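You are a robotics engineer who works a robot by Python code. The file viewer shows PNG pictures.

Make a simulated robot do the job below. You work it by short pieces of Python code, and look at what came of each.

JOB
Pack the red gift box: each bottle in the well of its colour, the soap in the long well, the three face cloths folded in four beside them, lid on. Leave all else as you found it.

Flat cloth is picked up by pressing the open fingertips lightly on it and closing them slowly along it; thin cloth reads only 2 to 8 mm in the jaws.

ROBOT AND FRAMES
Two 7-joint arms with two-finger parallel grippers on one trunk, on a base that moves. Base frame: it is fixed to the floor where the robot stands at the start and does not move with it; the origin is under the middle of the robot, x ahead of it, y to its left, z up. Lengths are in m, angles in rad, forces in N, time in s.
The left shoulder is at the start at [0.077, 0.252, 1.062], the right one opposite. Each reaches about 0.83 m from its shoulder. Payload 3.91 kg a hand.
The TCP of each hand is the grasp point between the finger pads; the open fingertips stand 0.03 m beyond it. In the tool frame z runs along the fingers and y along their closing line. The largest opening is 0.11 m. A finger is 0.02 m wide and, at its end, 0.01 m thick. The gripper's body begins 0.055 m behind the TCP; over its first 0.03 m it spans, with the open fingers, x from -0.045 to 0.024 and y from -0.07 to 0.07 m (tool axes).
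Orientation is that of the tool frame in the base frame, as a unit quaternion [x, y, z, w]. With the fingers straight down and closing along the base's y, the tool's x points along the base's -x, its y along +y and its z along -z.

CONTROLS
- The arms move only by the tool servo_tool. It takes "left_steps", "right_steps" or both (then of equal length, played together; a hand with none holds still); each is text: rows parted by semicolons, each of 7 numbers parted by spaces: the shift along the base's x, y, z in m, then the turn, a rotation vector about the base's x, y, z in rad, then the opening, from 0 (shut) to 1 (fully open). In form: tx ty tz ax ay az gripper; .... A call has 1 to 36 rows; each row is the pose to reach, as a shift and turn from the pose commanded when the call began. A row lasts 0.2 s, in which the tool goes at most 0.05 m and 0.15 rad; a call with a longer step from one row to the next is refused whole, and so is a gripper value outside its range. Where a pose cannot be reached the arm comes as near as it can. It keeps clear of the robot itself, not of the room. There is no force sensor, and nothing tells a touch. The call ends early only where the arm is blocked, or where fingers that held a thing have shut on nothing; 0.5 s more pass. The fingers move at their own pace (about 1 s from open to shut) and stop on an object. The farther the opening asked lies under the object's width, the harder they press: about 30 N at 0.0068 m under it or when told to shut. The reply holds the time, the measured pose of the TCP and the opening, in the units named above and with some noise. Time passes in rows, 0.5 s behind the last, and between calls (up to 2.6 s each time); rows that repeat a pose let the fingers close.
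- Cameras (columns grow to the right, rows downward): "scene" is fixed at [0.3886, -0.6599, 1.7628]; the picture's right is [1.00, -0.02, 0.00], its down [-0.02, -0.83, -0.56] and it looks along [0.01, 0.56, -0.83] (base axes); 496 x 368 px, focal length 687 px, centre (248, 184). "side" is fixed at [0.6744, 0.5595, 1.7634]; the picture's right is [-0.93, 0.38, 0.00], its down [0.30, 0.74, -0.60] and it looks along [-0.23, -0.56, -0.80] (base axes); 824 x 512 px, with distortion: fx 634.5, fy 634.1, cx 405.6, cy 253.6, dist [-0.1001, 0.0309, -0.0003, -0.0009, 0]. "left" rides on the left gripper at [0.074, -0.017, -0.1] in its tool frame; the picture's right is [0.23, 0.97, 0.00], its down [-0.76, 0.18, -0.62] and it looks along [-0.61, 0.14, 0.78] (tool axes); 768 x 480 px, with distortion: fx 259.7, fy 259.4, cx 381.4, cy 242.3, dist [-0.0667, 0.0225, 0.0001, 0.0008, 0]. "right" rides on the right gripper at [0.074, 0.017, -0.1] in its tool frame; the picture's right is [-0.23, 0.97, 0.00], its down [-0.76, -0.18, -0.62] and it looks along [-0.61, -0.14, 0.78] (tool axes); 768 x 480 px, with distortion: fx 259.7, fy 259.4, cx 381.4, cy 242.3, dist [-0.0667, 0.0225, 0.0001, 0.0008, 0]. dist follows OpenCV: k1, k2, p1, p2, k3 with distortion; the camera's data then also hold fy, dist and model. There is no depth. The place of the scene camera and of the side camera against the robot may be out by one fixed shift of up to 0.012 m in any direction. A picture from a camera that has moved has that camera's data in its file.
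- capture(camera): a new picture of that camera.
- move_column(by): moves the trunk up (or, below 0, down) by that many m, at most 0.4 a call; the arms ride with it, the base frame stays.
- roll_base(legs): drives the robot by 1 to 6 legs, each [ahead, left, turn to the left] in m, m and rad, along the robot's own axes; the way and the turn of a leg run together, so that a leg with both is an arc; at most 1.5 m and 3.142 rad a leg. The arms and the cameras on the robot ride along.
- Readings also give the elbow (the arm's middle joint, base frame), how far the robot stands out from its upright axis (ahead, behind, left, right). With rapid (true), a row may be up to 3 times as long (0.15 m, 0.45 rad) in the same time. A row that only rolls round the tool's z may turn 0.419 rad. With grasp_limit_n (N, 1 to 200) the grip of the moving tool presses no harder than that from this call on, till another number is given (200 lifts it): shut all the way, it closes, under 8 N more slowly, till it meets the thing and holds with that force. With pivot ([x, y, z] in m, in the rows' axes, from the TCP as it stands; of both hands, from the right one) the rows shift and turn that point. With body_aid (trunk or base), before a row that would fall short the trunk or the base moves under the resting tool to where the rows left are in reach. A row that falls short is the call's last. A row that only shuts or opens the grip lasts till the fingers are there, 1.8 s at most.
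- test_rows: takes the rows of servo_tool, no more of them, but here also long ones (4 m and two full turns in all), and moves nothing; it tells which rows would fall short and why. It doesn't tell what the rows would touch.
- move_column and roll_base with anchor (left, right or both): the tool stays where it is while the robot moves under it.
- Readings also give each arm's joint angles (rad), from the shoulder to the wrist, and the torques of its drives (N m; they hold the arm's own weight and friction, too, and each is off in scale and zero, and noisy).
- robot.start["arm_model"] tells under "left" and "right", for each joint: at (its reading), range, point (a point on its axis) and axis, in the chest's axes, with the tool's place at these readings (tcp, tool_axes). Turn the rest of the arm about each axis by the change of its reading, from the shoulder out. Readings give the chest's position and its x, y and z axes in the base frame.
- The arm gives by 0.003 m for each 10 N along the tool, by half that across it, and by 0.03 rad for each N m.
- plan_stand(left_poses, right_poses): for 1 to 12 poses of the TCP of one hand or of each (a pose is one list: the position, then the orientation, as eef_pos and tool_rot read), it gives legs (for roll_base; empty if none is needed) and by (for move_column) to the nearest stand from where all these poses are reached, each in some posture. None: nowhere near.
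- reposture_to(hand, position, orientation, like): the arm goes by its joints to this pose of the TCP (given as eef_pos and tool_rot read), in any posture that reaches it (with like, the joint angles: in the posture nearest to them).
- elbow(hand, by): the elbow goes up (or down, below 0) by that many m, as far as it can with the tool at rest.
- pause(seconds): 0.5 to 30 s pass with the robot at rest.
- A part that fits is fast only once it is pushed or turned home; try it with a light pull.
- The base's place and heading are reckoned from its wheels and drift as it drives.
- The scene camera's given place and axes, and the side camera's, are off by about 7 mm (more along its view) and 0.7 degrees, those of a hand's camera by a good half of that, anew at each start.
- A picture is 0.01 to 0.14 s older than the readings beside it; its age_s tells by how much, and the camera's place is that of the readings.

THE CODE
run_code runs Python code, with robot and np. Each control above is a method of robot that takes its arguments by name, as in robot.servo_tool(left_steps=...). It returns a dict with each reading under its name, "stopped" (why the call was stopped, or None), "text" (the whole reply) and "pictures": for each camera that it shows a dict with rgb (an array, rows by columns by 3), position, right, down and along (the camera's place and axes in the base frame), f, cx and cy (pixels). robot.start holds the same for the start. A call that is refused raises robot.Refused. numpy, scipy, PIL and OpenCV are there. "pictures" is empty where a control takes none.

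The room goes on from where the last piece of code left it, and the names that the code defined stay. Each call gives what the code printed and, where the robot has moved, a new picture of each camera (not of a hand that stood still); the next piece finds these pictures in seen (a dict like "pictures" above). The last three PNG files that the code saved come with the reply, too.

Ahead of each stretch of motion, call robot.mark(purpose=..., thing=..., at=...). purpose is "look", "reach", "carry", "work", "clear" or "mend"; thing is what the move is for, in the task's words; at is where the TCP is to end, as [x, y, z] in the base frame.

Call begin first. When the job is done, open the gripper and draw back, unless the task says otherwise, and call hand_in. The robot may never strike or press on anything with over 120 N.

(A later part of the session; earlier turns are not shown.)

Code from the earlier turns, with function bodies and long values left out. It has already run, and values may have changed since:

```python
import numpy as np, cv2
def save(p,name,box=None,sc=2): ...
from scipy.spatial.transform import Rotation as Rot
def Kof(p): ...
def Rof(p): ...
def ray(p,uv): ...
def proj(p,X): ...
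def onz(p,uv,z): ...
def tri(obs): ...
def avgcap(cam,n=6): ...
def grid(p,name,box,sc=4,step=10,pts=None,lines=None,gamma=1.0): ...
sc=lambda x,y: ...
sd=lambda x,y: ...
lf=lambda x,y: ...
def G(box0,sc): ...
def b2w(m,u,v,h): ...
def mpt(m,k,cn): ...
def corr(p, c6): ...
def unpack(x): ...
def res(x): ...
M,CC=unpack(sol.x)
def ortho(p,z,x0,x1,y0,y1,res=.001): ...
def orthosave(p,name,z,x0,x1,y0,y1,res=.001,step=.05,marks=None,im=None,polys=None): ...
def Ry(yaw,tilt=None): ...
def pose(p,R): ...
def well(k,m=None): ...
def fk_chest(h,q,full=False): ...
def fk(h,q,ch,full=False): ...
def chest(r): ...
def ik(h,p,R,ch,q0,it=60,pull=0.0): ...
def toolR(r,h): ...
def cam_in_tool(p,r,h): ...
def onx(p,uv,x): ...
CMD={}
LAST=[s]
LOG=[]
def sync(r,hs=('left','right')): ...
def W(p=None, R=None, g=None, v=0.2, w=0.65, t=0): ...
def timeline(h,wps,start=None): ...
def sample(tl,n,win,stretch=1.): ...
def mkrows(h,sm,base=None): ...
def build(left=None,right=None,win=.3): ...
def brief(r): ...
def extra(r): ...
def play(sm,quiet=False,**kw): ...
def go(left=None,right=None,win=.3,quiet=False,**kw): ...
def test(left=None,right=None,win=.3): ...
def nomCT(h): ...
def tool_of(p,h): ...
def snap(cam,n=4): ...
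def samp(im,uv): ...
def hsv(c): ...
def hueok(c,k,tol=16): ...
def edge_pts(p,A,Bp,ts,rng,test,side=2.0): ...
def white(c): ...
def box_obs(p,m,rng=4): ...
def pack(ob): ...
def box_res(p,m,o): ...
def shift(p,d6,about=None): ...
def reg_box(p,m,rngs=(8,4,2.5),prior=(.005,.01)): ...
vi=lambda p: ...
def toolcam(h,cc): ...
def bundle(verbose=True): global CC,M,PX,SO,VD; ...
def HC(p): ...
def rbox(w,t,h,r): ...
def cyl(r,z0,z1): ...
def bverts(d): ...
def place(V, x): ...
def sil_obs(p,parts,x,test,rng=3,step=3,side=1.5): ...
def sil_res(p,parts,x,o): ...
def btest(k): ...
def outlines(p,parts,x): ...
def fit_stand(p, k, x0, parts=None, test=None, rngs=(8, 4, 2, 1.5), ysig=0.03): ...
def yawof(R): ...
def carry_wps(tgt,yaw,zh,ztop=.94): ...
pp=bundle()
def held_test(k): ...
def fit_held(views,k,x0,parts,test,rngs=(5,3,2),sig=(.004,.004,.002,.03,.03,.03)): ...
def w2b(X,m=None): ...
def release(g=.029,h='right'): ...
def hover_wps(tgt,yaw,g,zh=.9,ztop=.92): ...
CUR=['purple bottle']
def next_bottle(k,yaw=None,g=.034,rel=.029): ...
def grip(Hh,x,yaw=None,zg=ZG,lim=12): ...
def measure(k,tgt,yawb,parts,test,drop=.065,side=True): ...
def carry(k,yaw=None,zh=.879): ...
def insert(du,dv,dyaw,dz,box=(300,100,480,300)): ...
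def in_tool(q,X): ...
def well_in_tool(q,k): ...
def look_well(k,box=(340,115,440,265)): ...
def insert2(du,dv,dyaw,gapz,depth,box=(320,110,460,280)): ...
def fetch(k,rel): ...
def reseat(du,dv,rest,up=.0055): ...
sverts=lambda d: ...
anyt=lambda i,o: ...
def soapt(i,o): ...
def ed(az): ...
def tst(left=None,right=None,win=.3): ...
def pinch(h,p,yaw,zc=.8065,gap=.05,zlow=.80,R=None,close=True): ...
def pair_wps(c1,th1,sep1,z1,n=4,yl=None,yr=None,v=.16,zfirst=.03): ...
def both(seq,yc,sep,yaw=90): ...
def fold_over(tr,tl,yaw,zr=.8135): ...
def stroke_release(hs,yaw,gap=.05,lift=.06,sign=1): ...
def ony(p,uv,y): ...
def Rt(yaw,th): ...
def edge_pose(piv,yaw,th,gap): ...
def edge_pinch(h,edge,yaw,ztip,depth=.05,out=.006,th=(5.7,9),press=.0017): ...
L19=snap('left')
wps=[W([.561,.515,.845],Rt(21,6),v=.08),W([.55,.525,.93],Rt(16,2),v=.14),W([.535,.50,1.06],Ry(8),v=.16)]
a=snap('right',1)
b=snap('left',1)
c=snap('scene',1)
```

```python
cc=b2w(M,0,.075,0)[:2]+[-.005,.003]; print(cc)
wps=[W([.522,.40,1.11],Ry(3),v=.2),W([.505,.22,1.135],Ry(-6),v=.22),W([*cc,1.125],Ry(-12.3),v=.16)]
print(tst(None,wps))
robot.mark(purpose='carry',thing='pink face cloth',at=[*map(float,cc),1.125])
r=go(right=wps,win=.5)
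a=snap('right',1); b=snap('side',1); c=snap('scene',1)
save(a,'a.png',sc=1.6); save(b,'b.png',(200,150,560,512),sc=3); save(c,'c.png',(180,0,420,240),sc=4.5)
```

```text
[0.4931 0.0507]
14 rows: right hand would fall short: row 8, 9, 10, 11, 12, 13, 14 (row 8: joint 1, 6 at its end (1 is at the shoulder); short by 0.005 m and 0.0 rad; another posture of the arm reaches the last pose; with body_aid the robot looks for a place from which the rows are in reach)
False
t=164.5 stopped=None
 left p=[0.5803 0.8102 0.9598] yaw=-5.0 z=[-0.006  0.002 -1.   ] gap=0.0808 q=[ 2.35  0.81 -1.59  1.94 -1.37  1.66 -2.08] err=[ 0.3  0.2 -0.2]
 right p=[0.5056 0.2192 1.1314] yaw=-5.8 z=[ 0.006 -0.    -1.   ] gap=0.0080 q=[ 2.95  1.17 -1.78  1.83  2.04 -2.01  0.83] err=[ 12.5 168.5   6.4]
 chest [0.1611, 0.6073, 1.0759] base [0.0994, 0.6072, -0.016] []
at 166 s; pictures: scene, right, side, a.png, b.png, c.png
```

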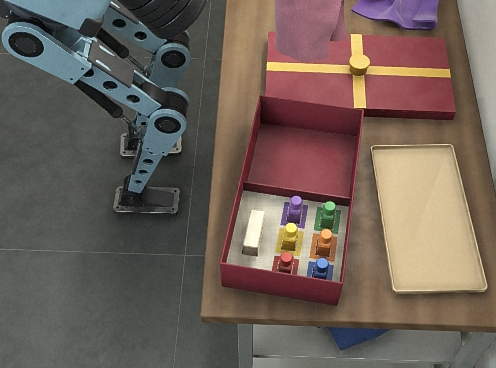

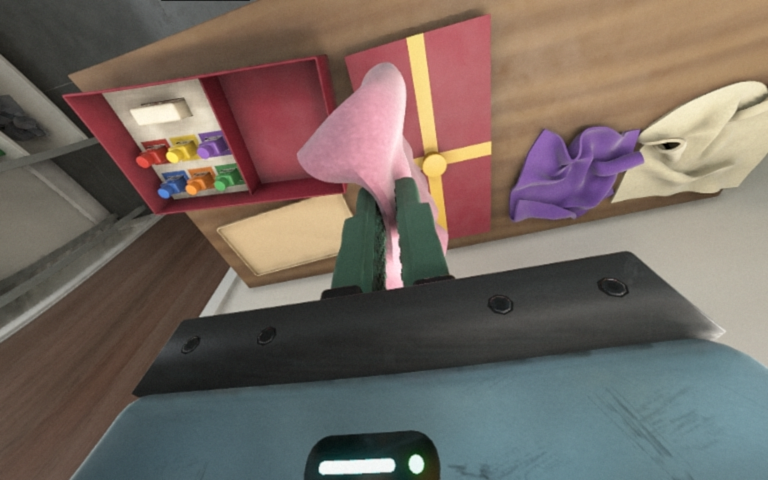

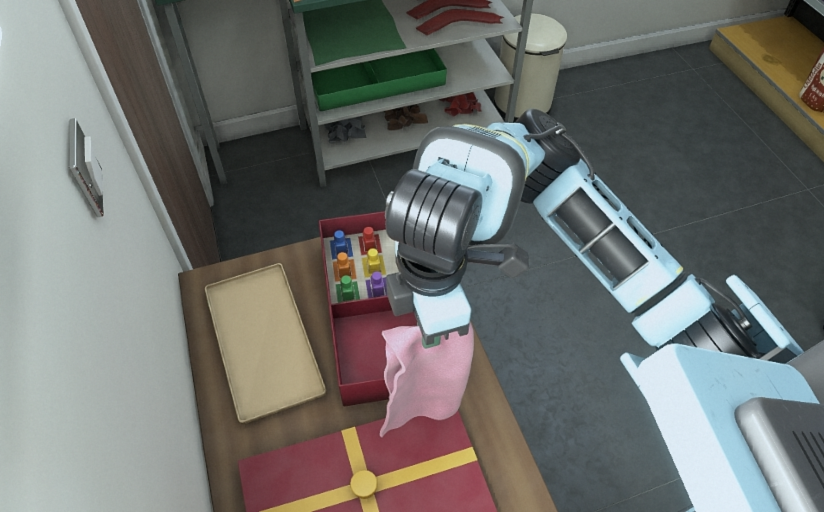

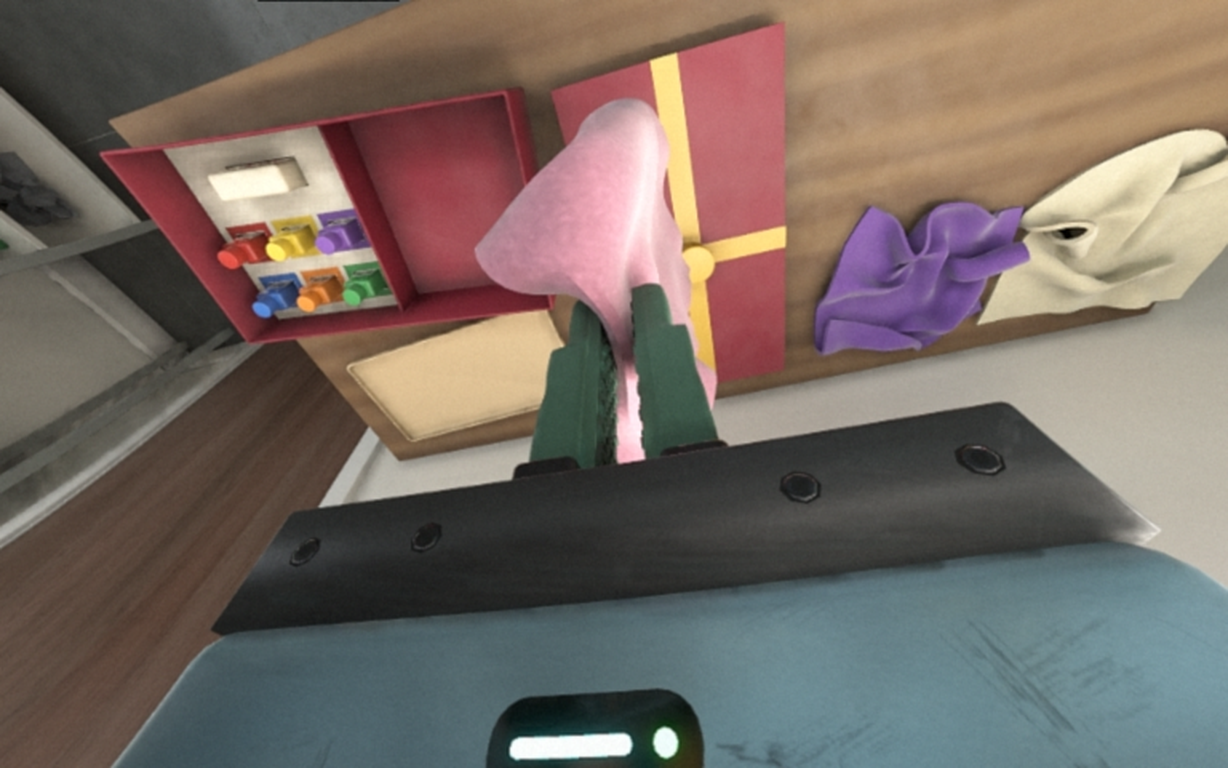

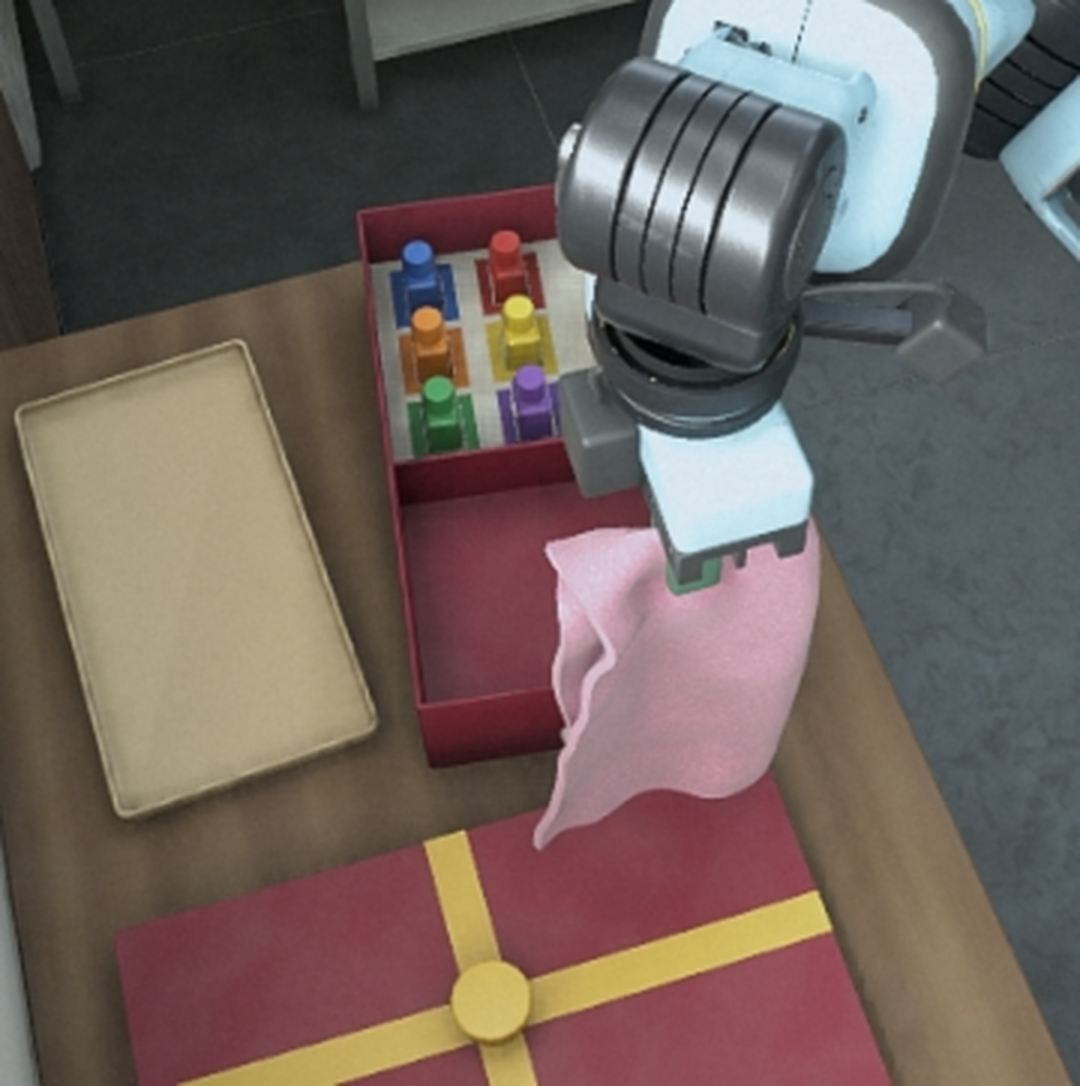

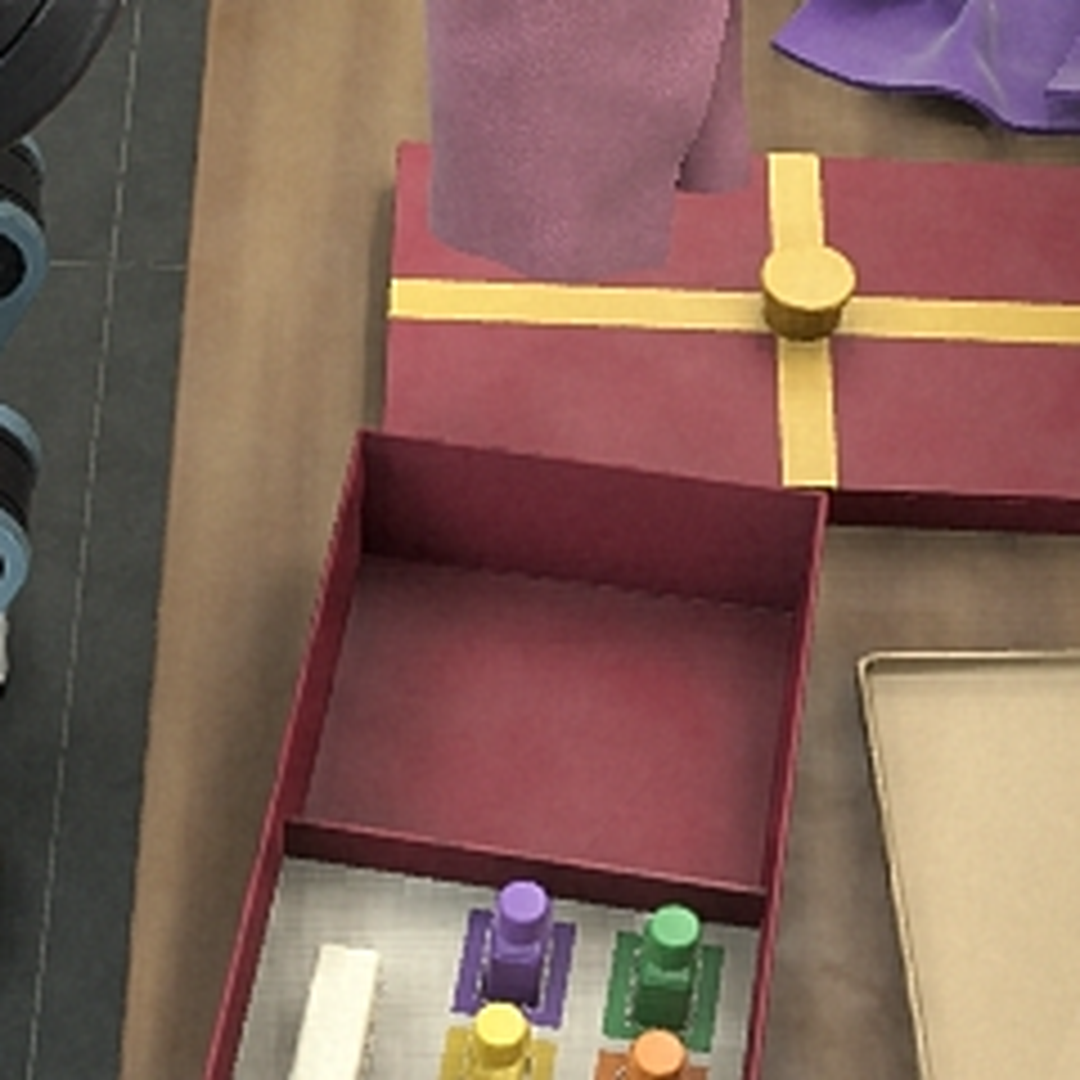

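```python
print(r['text'])
a=snap('right',3); b=snap('side',4); c=snap('scene',4)
grid(b,'b.png',(350,300,500,450),7); grid(c,'c.png',(255,0,365,80),9)
am=robot.start['arm_model']['right']
print({k:v for k,v in am.items() if k!='joints'} if isinstance(am,dict) else type(am))
```

```text
time_s: 164.5
left_eef_pos: [0.5803, 0.8102, 0.9598]
left_tool_rot: [0.044, 0.999, 0.001, -0.003]
left_finger_gap: 0.0808
left_joint angles: [2.351, 0.806, -1.587, 1.937, -1.374, 1.655, -2.082]
left_joint torques: [18.25, -1.23, 7.07, -1.05, -0.45, 0.29, 0.02]
left_elbow: [0.4279, 1.0759, 1.1198]
right_eef_pos: [0.5056, 0.2192, 1.1314]
right_tool_rot: [0.051, 0.999, 0.0, 0.003]
right_finger_gap: 0.008
right_joint angles: [2.953, 1.169, -1.775, 1.829, 2.039, -2.014, 0.826]
right_joint torques: [8.46, -7.69, 9.03, -3.57, 0.07, 0.34, 0.09]
right_elbow: [0.2841, 0.059, 1.176]
right hand out of reach, approached as far as the arm can: row 9 (row 9: joint 1, 6 at its end (1 is at the shoulder); short by 0.019 m and 0.017 rad)
right joints allow a turn about the tool's z of: [2.094, -3.84]
trunk travel left (down, up): [-0.328, 0.186]
robot x, y, heading: [0.0994, 0.6072, -0.016]
stands out: [0.53, 0.31, 0.54, 0.62]
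chest position: [0.1611, 0.6073, 1.0759]
chest axes: [[0.8473, -0.0083, -0.531], [0.0097, 1.0, -0.0003], [0.531, -0.0049, 0.8474]]
{'at': [2.05094, 0.78924, -1.03132, 2.46353, 1.9141, -1.90782, 1.71671], 'range': [[-1.15192, 2.96706], [-0.40143, 2.56563], [-2.56563, 2.56563], [0.03491, 2.51327], [-2.86234, 2.86234], [-2.00713, 2.00713], [-3.00197, 3.00197]], 'point': [[0.02, -0.182, 0.0], [0.02, -0.252, 0.0], [0.0824, -0.3229, 0.0325], [0.237, -0.4701, 0.1304], [0.2267, -0.3777, 0.1743], [0.1647, -0.1831, 0.2179], [0.1943, -0.1828, 0.1715]], 'axis': [[0.0, -1.0, 0.0], [0.4619, 0.0, -0.8869], [0.6247, -0.7098, 0.3254], [-0.7197, -0.3618, 0.5925], [-0.2965, 0.9319, 0.2089], [0.8334, 0.1457, 0.5332], [0.5383, 0.0053, -0.8428]], 'slides': [False, False, False, False, False, False, False], 'tcp': [0.267, -0.182, 0.0578], 'tool_axes': [[-0.8428, -0.0003, -0.5383], [-0.0031, 1.0, 0.0043], [0.5383, 0.0053, -0.8428]]}
at 169 s; pictures: b.png, c.png
```

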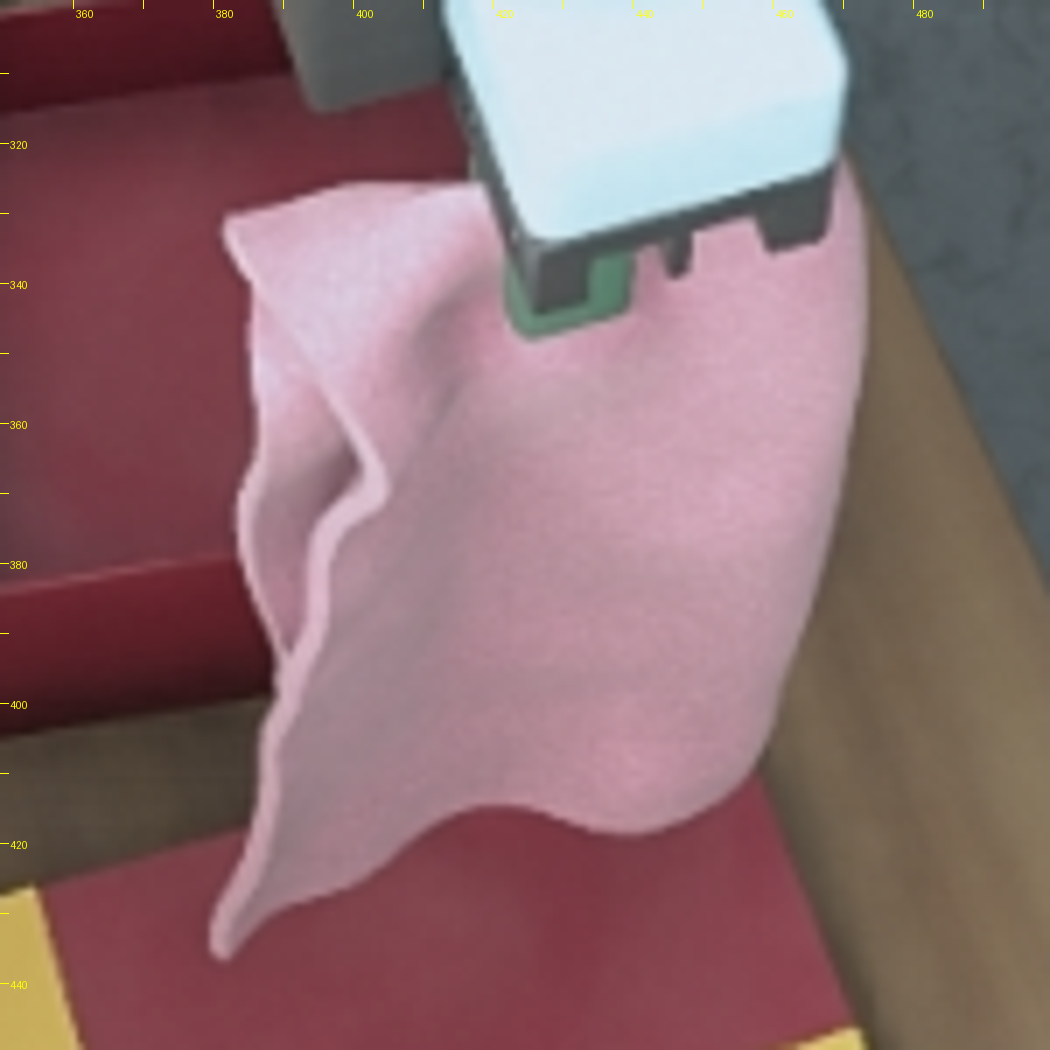

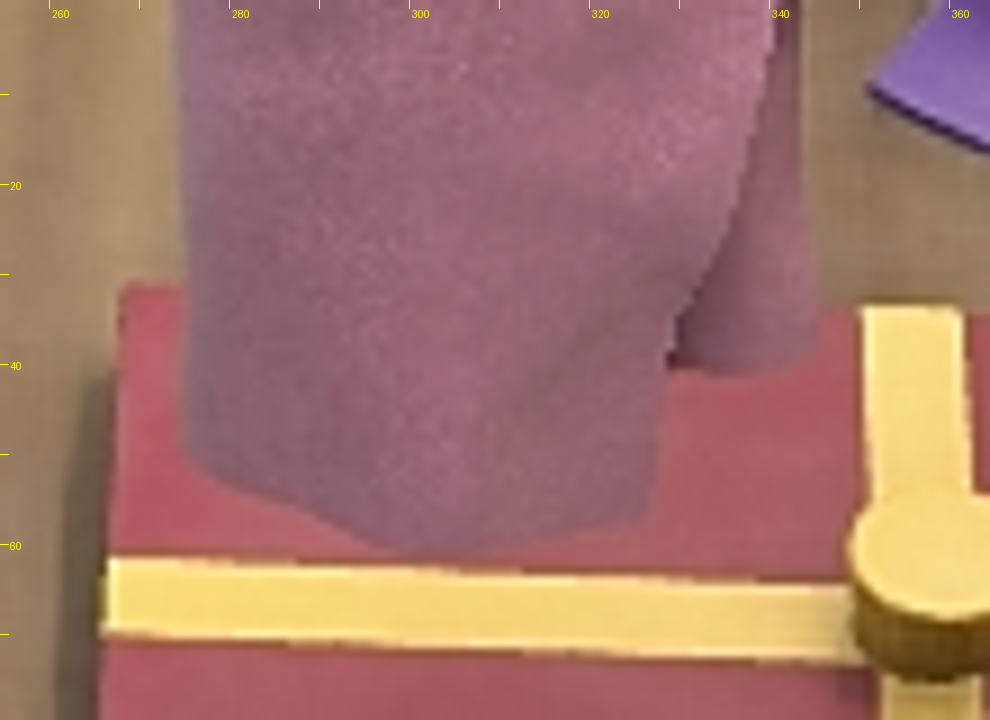

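```python
sync(r,['right']); CMD['right'][1]=Ry(-5.8)
S0=pp[0]|{'rgb':c['rgb']}; S1=pp[1]|{'rgb':b['rgb']}
print('top foot corner',tri([(S0,np.array([345,38.])),(S1,np.array([381.,435.5]))]))
print('crease foot',tri([(S0,np.array([275.5,50.])),(S1,np.array([458.,408]))]))
for y in (.22,.24,.26): print(y,ony(S0,np.array([303,61.]),y),ony(S0,np.array([326.5,57.]),y),ony(S0,np.array([275.5,50.]),y))
for z in (1.12,1.11,1.10,1.09):
    print(z,tst(None,[W([.50,.14,z+.005],Ry(-9)),W([*cc,z],Ry(-12.3))]))
```

```text
top foot corner (array([0.5835, 0.2427, 0.9078]), [array([-0.5, -0. ]), array([-0.6,  0.1])])
crease foot (array([0.4606, 0.2385, 0.8864]), [array([0. , 0.1]), array([ 0., -0.])])
0.22 [0.5096 0.22   0.8756] [0.5513 0.22   0.8842] [0.4591 0.22   0.9046]
0.24 [0.5123 0.24   0.8554] [0.5549 0.24   0.8641] [0.4607 0.24   0.885 ]
0.26 [0.515  0.26   0.8351] [0.5586 0.26   0.8441] [0.4623 0.26   0.8654]
6 rows: right hand would fall short: row 1, 2, 3, 4, 5, 6 (row 1: joint 1, 6 at its end (1 is at the shoulder); short by 0.008 m and 0.0 rad; another posture of the arm reaches the last pose; with body_aid the robot looks for a place from which the rows are in reach)
1.12 False
6 rows: right hand would fall short: row 1, 2, 3, 4, 5, 6 (row 1: joint 1, 6 at its end (1 is at the shoulder); short by 0.007 m and 0.0 rad; another posture of the arm reaches the last pose; with body_aid the robot looks for a place from which the rows are in reach)
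1.11 False
6 rows: right hand would fall short: row 2, 3, 4, 5, 6 (row 2: joint 1, 6 at its end (1 is at the shoulder); short by 0.035 m and 0.017 rad; another posture of the arm reaches the last pose; with body_aid the robot looks for a place from which the rows are in reach)
1.1 False
6 rows: right hand would fall short: row 2, 3, 4, 5, 6 (row 2: joint 1, 6 at its end (1 is at the shoulder); short by 0.024 m and 0.017 rad; another posture of the arm reaches the last pose; with body_aid the robot looks for a place from which the rows are in reach)
1.09 False
at 169 s; pictures: scene, side
```

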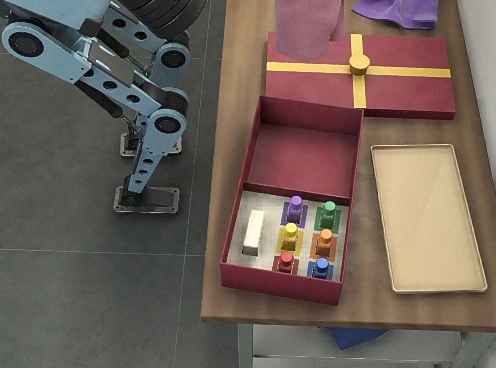

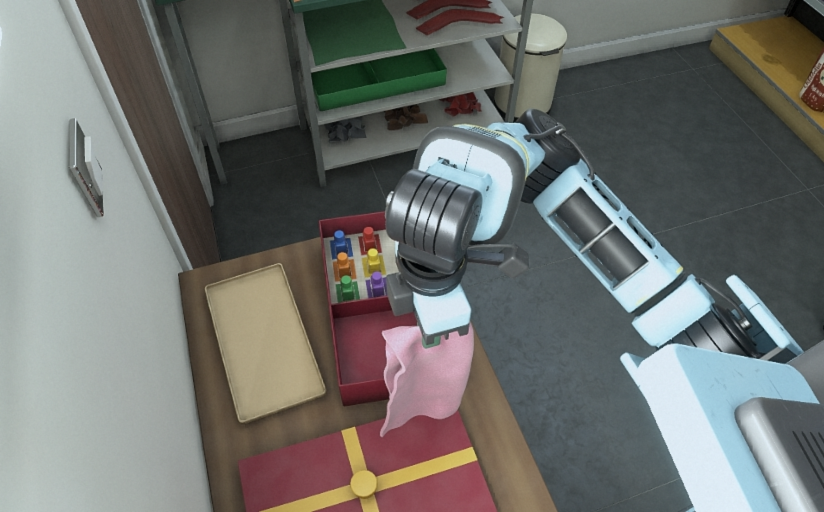

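```python
def pose(p,R): return [*map(float,p),*map(float,R.as_quat())]
ps=[pose([.5,.14,1.135],Ry(-9)),pose([*cc,1.13],Ry(-12.3)),pose([.485,0.0,1.05],Ry(-12.3)),pose([.485,0.0,.83],Ry(-12.3)),pose([.51,.12,.92],Ry(-12.3))]
try:
    o=robot.plan_stand(right_poses=ps); print(o['text'] if o else o)
except Exception as e: print(e)
ch=chest(LAST[0]); q0=np.array(LAST[0]['right_joint angles'])
def chest2(dz,dth,dx):
    p,Rm=ch; return p+[dx,0,dz],Rot.from_euler('y',-dth,degrees=True).as_matrix()@Rm
for nm,c_ in (('now',ch),('+.05,0',chest2(.05,0,0)),('+.05,8',chest2(.05,8,-.02)),('+.08,0',chest2(.08,0,0)),('+.08,14',chest2(.08,14,-.035)),('+.12,20',chest2(.12,20,-.05))):
    out=[]
    for P_ in ps:
        q,e=ik('right',np.array(P_[:3]),Rot.from_quat(P_[3:]),c_,q0,it=200); out.append((round(e*1000),round(q[0],2),round(q[5],2)))
    print(nm,out)
print([(x['chest position'],x['chest axes'][0]) for x in LOG[::25]])
```

```text
legs: []
by: 0.0
now [(40, np.float64(2.95), np.float64(-1.99)), (58, np.float64(2.95), np.float64(-1.99)), (20, np.float64(2.95), np.float64(-1.99)), (0, np.float64(2.63), np.float64(-1.48)), (0, np.float64(2.68), np.float64(-1.67))]
+.05,0 [(10, np.float64(2.95), np.float64(-1.99)), (30, np.float64(2.95), np.float64(-1.99)), (0, np.float64(2.95), np.float64(-1.95)), (0, np.float64(2.56), np.float64(-1.31)), (0, np.float64(2.6), np.float64(-1.53))]
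+.05,8 [(0, np.float64(2.8), np.float64(-1.98)), (8, np.float64(2.95), np.float64(-1.99)), (0, np.float64(2.87), np.float64(-1.9)), (0, np.float64(2.44), np.float64(-1.26)), (0, np.float64(2.51), np.float64(-1.49))]
+.08,0 [(0, np.float64(2.88), np.float64(-1.97)), (12, np.float64(2.95), np.float64(-1.99)), (0, np.float64(2.83), np.float64(-1.88)), (0, np.float64(2.47), np.float64(-1.19)), (0, np.float64(2.55), np.float64(-1.44))]
+.08,14 [(0, np.float64(2.68), np.float64(-1.89)), (0, np.float64(2.79), np.float64(-1.93)), (0, np.float64(2.64), np.float64(-1.8)), (0, np.float64(2.31), np.float64(-1.11)), (0, np.float64(2.35), np.float64(-1.38))]
+.12,20 [(0, np.float64(2.55), np.float64(-1.77)), (0, np.float64(2.57), np.float64(-1.82)), (0, np.float64(2.52), np.float64(-1.65)), (0, np.float64(1.99), np.float64(-0.97)), (0, np.float64(2.2), np.float64(-1.22))]
[([0.1407, 0.0004, 1.0727], [0.8456, -0.0025, -0.5338]), ([0.1399, 0.0003, 1.0726], [0.8459, -0.0024, -0.5333]), ([0.1408, 0.0001, 1.0721], [0.8453, -0.0023, -0.5342]), ([0.1611, 0.607, 1.0754], [0.8471, -0.0082, -0.5314])]
at 169 s; pictures: scene, side
```

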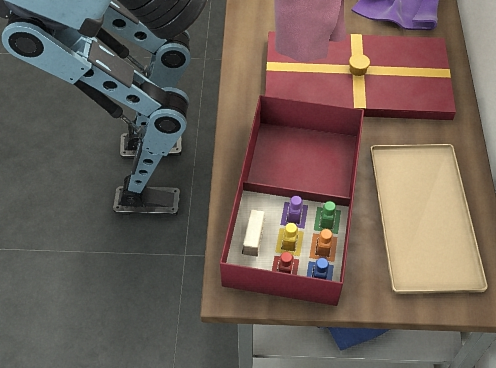

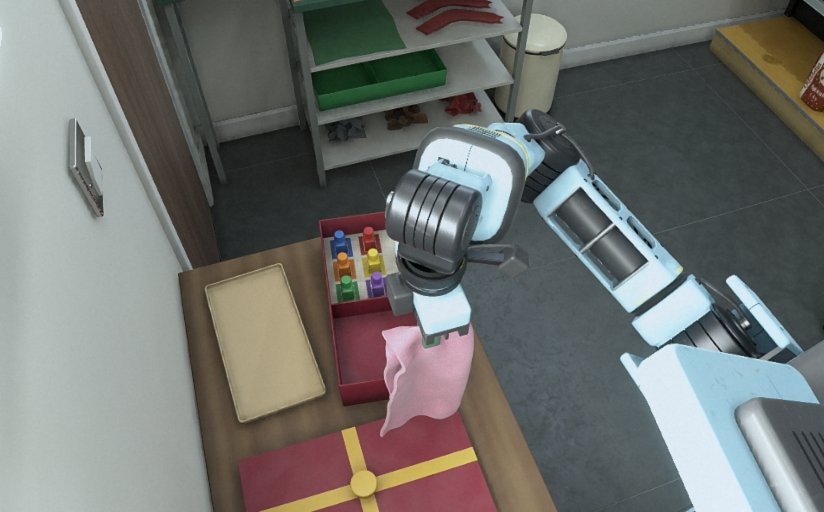

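```python
robot.mark(purpose='carry',thing='pink face cloth',at=[*map(float,cc),1.13])
r=robot.move_column(by=.08,anchor='right'); LAST[0]=r; print(r['text']); sync(r)
print(CMD['right'][0],yawof(CMD['right'][1]))
print(tst(None,[W([.50,.14,1.135],Ry(-9)),W([*cc,1.125],Ry(-12.3)),W([.485,0,1.05]),W([.51,.12,.92]),W([.485,0,.83])]))
```

```text
time_s: 171.1
left_eef_pos: [0.5803, 0.8098, 1.0396]
left_tool_rot: [0.043, 0.999, 0.001, -0.003]
left_finger_gap: 0.0808
left_joint angles: [1.894, 0.731, -1.147, 1.878, -1.559, 1.927, -2.091]
left_joint torques: [18.41, -0.03, 6.49, 0.01, -0.41, 0.18, -0.07]
left_elbow: [0.432, 1.0579, 1.1239]
right_eef_pos: [0.5057, 0.2192, 1.1307]
right_tool_rot: [0.049, 0.999, 0.0, 0.003]
right_finger_gap: 0.008
right_joint angles: [2.768, 1.237, -1.901, 1.951, 1.929, -1.829, 0.808]
right_joint torques: [8.65, -7.21, 9.92, -3.03, 0.12, 0.38, 0.03]
right_elbow: [0.264, 0.0491, 1.2311]
trunk travel left (down, up): [-0.408, 0.106]
robot x, y, heading: [0.0994, 0.6072, -0.016]
stands out: [0.53, 0.29, 0.53, 0.63]
chest position: [0.145, 0.607, 1.1547]
chest axes: [[0.8993, -0.0087, -0.4373], [0.0097, 1.0, 0.0], [0.4373, -0.0042, 0.8993]]
[0.5057 0.2192 1.1307] -5.616055681751454
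True
at 171 s; pictures: scene, left, side
```

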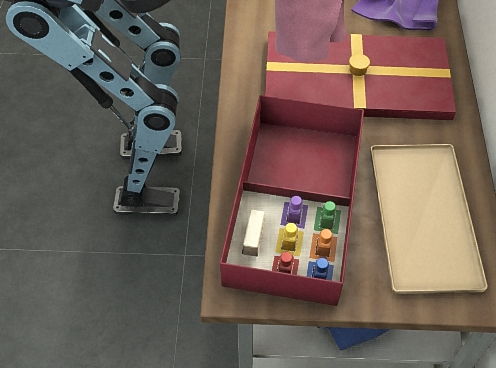

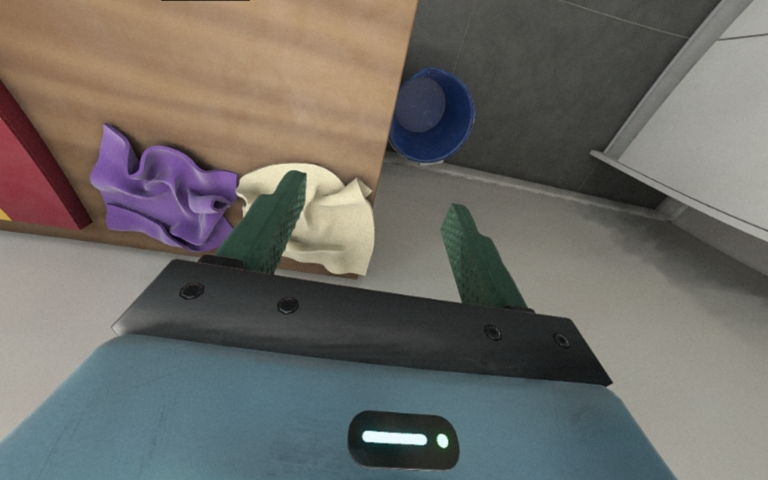

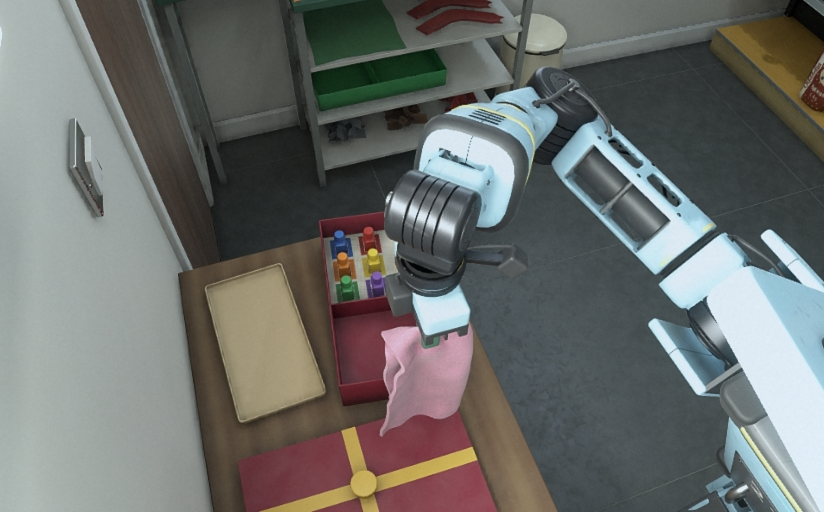

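```python
a=snap('right',4); A=HC(a)
q,o,dx=reg_box(A,M); print(dx, None if o is None else o['rms'])
L=[proj(A,np.array([mpt(M,'top',cn) for cn in((1,1),(1,-1),(-1,-1),(-1,1),(1,1))]))]
L2=[proj(q,np.array([mpt(M,'top',cn) for cn in((1,1),(1,-1),(-1,-1),(-1,1),(1,1))]))]
grid(a,'a.png',(40,20,380,240),3.5,lines=L+L2)
for cn in((1,1),(1,-1),(-1,-1),(-1,1)):
    X=mpt(M,'top',cn); print(cn,onz(A,proj(q,X),X[2])-X)
```

```text
[0.0024 0.0008 0.0029 0.0084 0.0044 0.0056] 0.13431720647049689
(1, 1) [-0.0019 -0.0045  0.    ]
(1, -1) [-0.0029 -0.0061  0.    ]
(-1, -1) [-0.0031 -0.0037  0.    ]
(-1, 1) [-0.0011 -0.0034  0.    ]
at 171 s; pictures: a.png
```

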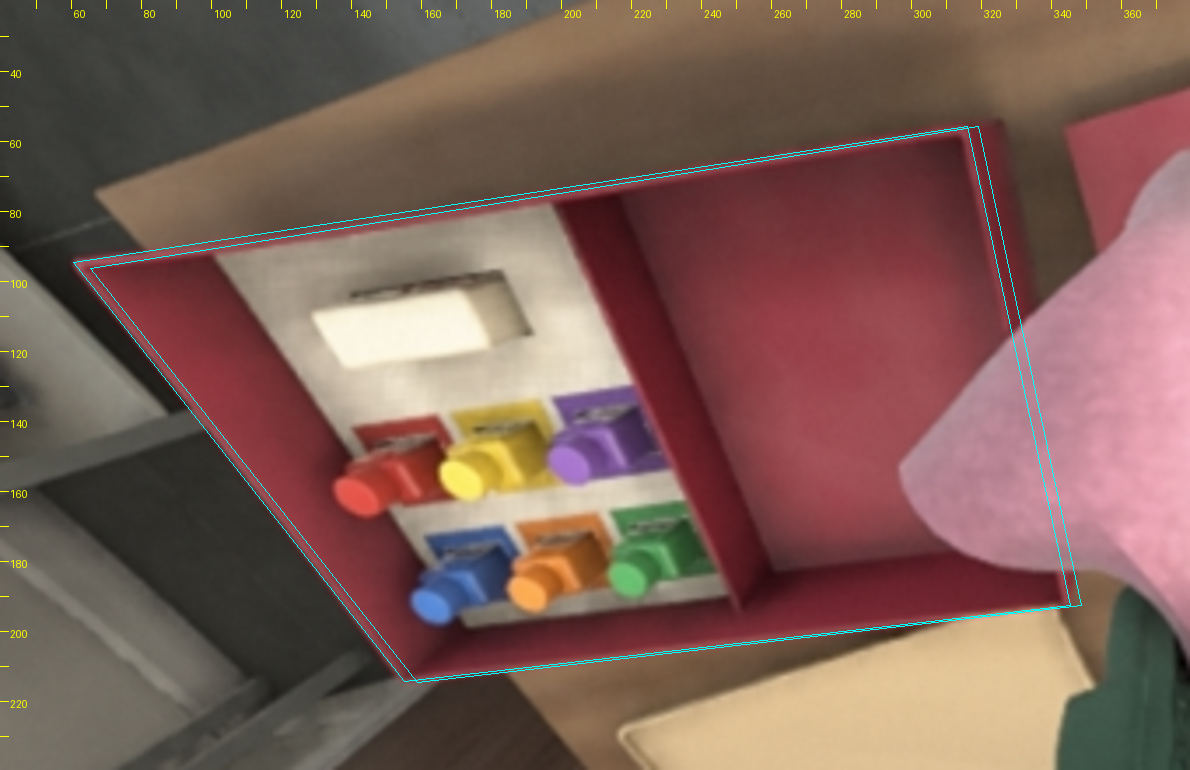

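```python
OFF=np.array([-.002,-.002])
def bp(u,v,z): return np.r_[b2w(M,u,v,0)[:2]+OFF,z]
BY=np.degrees(M['yaw'])
def run(left=None,right=None,win=.3,**kw):
    if not tst(left,right,win): raise RuntimeError('out of reach')
    r=go(left=left,right=right,win=win,**kw)
    if 'out of reach' in r['text']: print(r['text']); sync(r,[h for h,w in(('left',left),('right',right)) if w])
    return r
def boxviews(n=2):
    a=snap('right',n); b=snap('side',n); c=snap('scene',n)
    grid(a,'a.png',(180,20,580,300),3); grid(b,'b.png',(300,240,520,430),5); grid(c,'c.png',(220,20,400,230),5)
    return HC(a),pp[1]|{'rgb':b['rgb']},pp[0]|{'rgb':c['rgb']}
wps=[W(bp(-.008,.115,1.133),Ry(BY),v=.15),W(bp(-.008,.05,1.105),v=.11),W(bp(-.008,.015,1.058),v=.08)]
robot.mark(purpose='carry',thing='pink face cloth',at=[*map(float,wps[-1]['p'])])
r=run(right=wps,win=.5)
A,S1,S0=boxviews(1)
```

```text
t=174.5 stopped=None
 left p=[0.5802 0.8096 1.0401] yaw=-5.0 z=[-0.006  0.002 -1.   ] gap=0.0808 q=[ 1.9   0.73 -1.14  1.88 -1.56  1.93 -2.09] err=[-0.1 -0.2  0.5]
 right p=[ 0.4749 -0.0118  1.0582] yaw=-12.5 z=[ 0.     0.004 -1.   ] gap=0.0080 q=[ 2.57  1.58 -1.8   1.58  1.57 -1.89  0.21] err=[-0.6 -0.6  0.2]
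 chest [0.1449, 0.6069, 1.1538] base [0.0994, 0.6072, -0.016] []
at 175 s; pictures: scene, right, side, a.png, b.png, c.png
```

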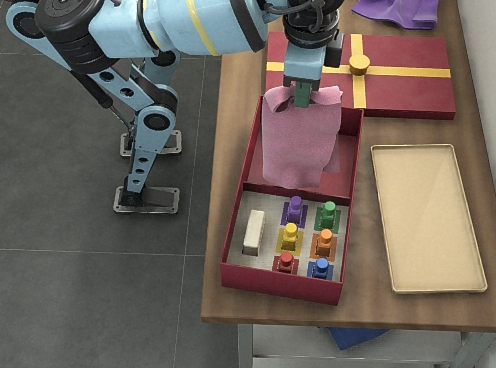

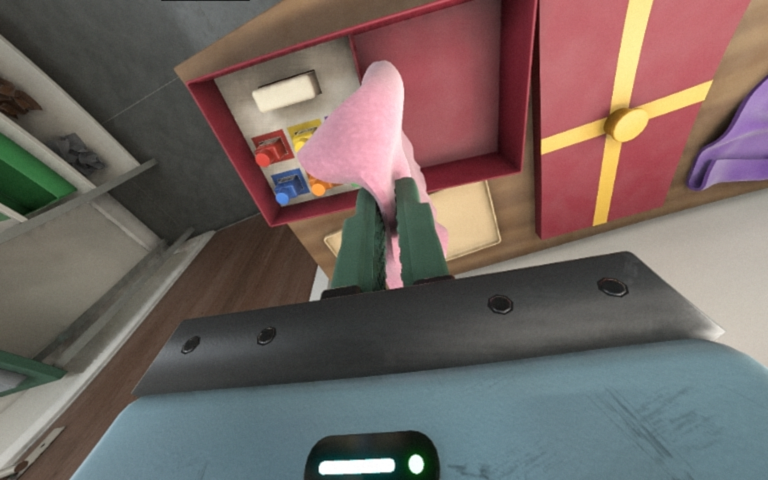

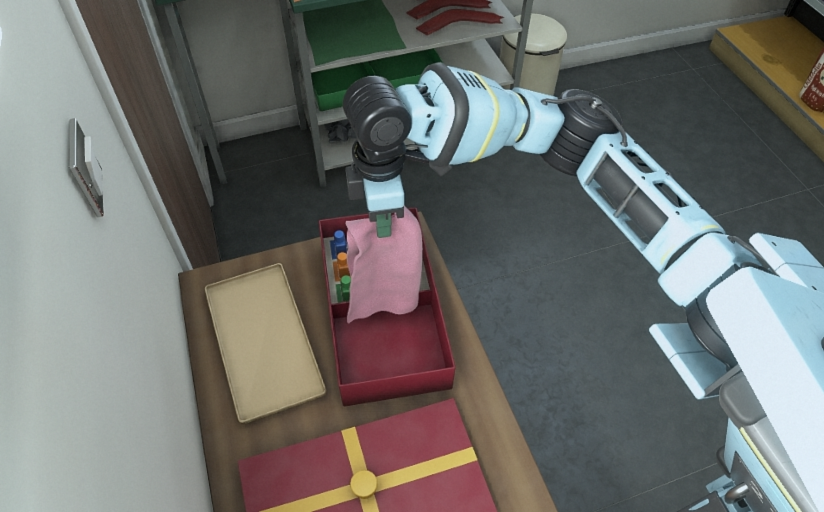

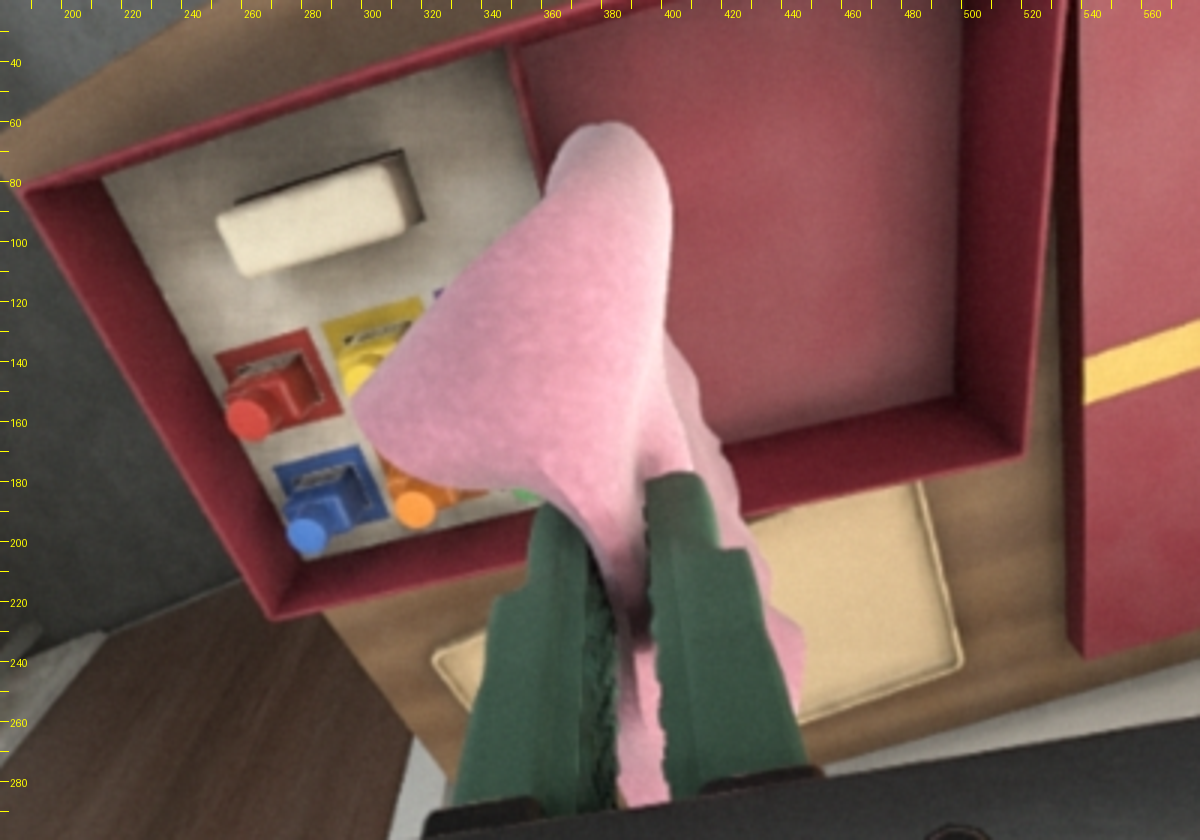

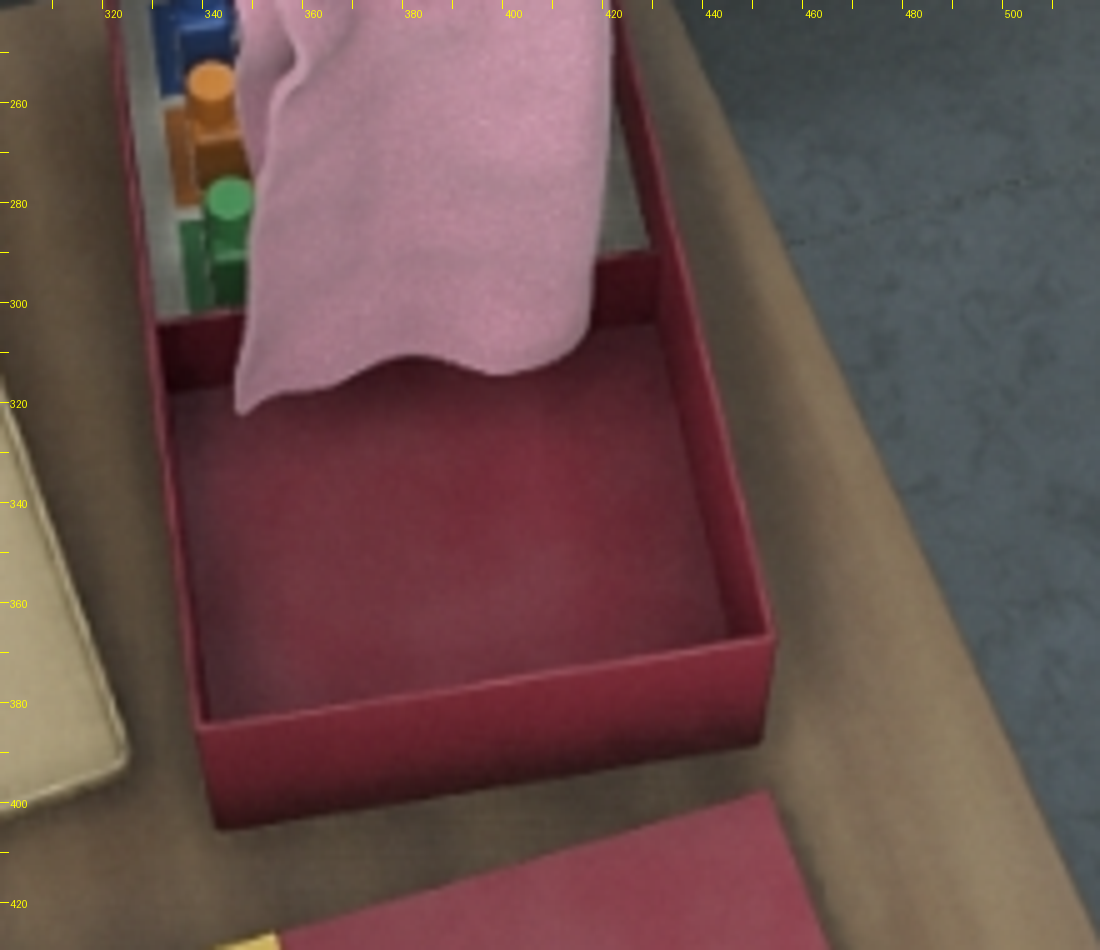

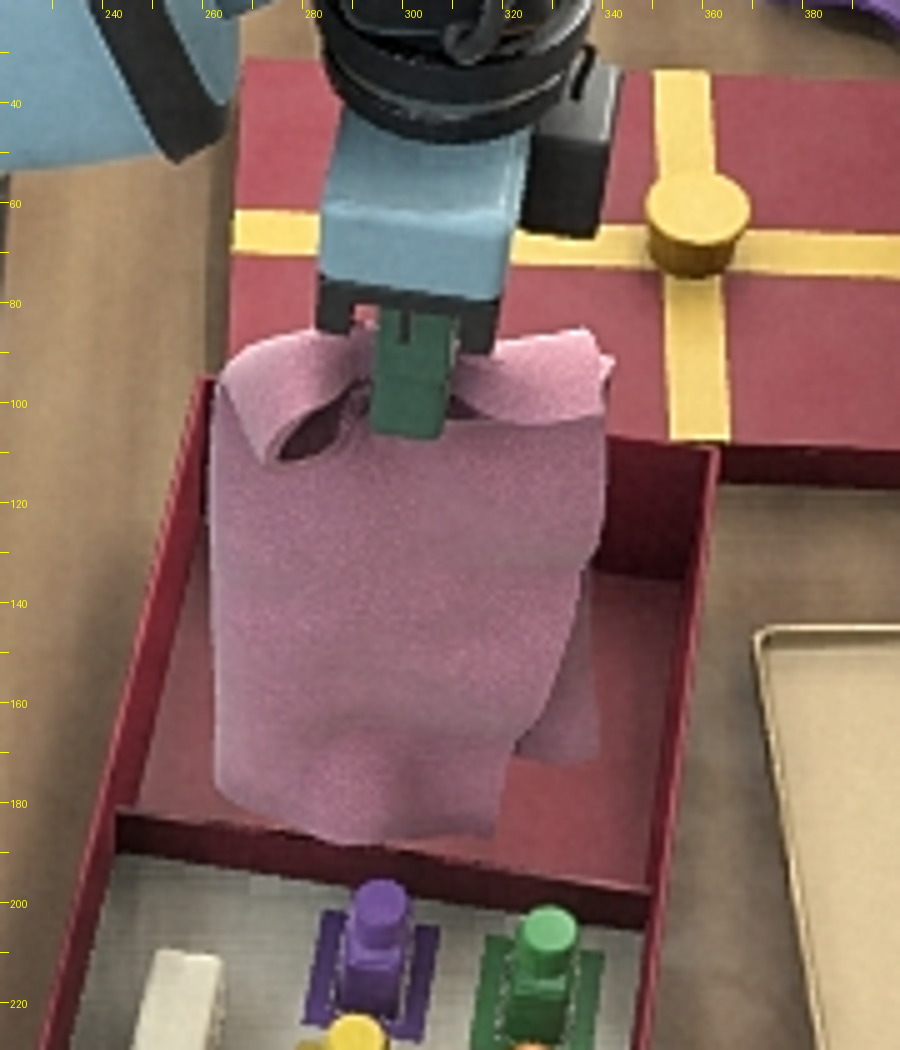

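```python
wps=[W(bp(-.008,.018,1.028),v=.08),W(bp(-.008,.06,1.003),v=.08),W(bp(-.008,.11,.962),v=.08)]
robot.mark(purpose='work',thing='pink face cloth',at=[*map(float,wps[-1]['p'])])
r=run(right=wps,win=.3)
A,S1,S0=boxviews(1)
```

```text
t=178.1 stopped=None
 left p=[0.5801 0.8095 1.0401] yaw=-5.0 z=[-0.006  0.002 -1.   ] gap=0.0808 q=[ 1.9   0.73 -1.14  1.88 -1.56  1.93 -2.09] err=[-0.2 -0.3  0.5]
 right p=[0.4957 0.0813 0.9624] yaw=-12.6 z=[ 0.002  0.004 -1.   ] gap=0.0080 q=[ 2.37  1.56 -1.89  1.85  1.58 -1.58  0.51] err=[-0.  -0.3  0.4]
 chest [0.1449, 0.6069, 1.1538] base [0.0994, 0.6072, -0.016] []
at 178 s; pictures: scene, right, side, a.png, b.png, c.png
```

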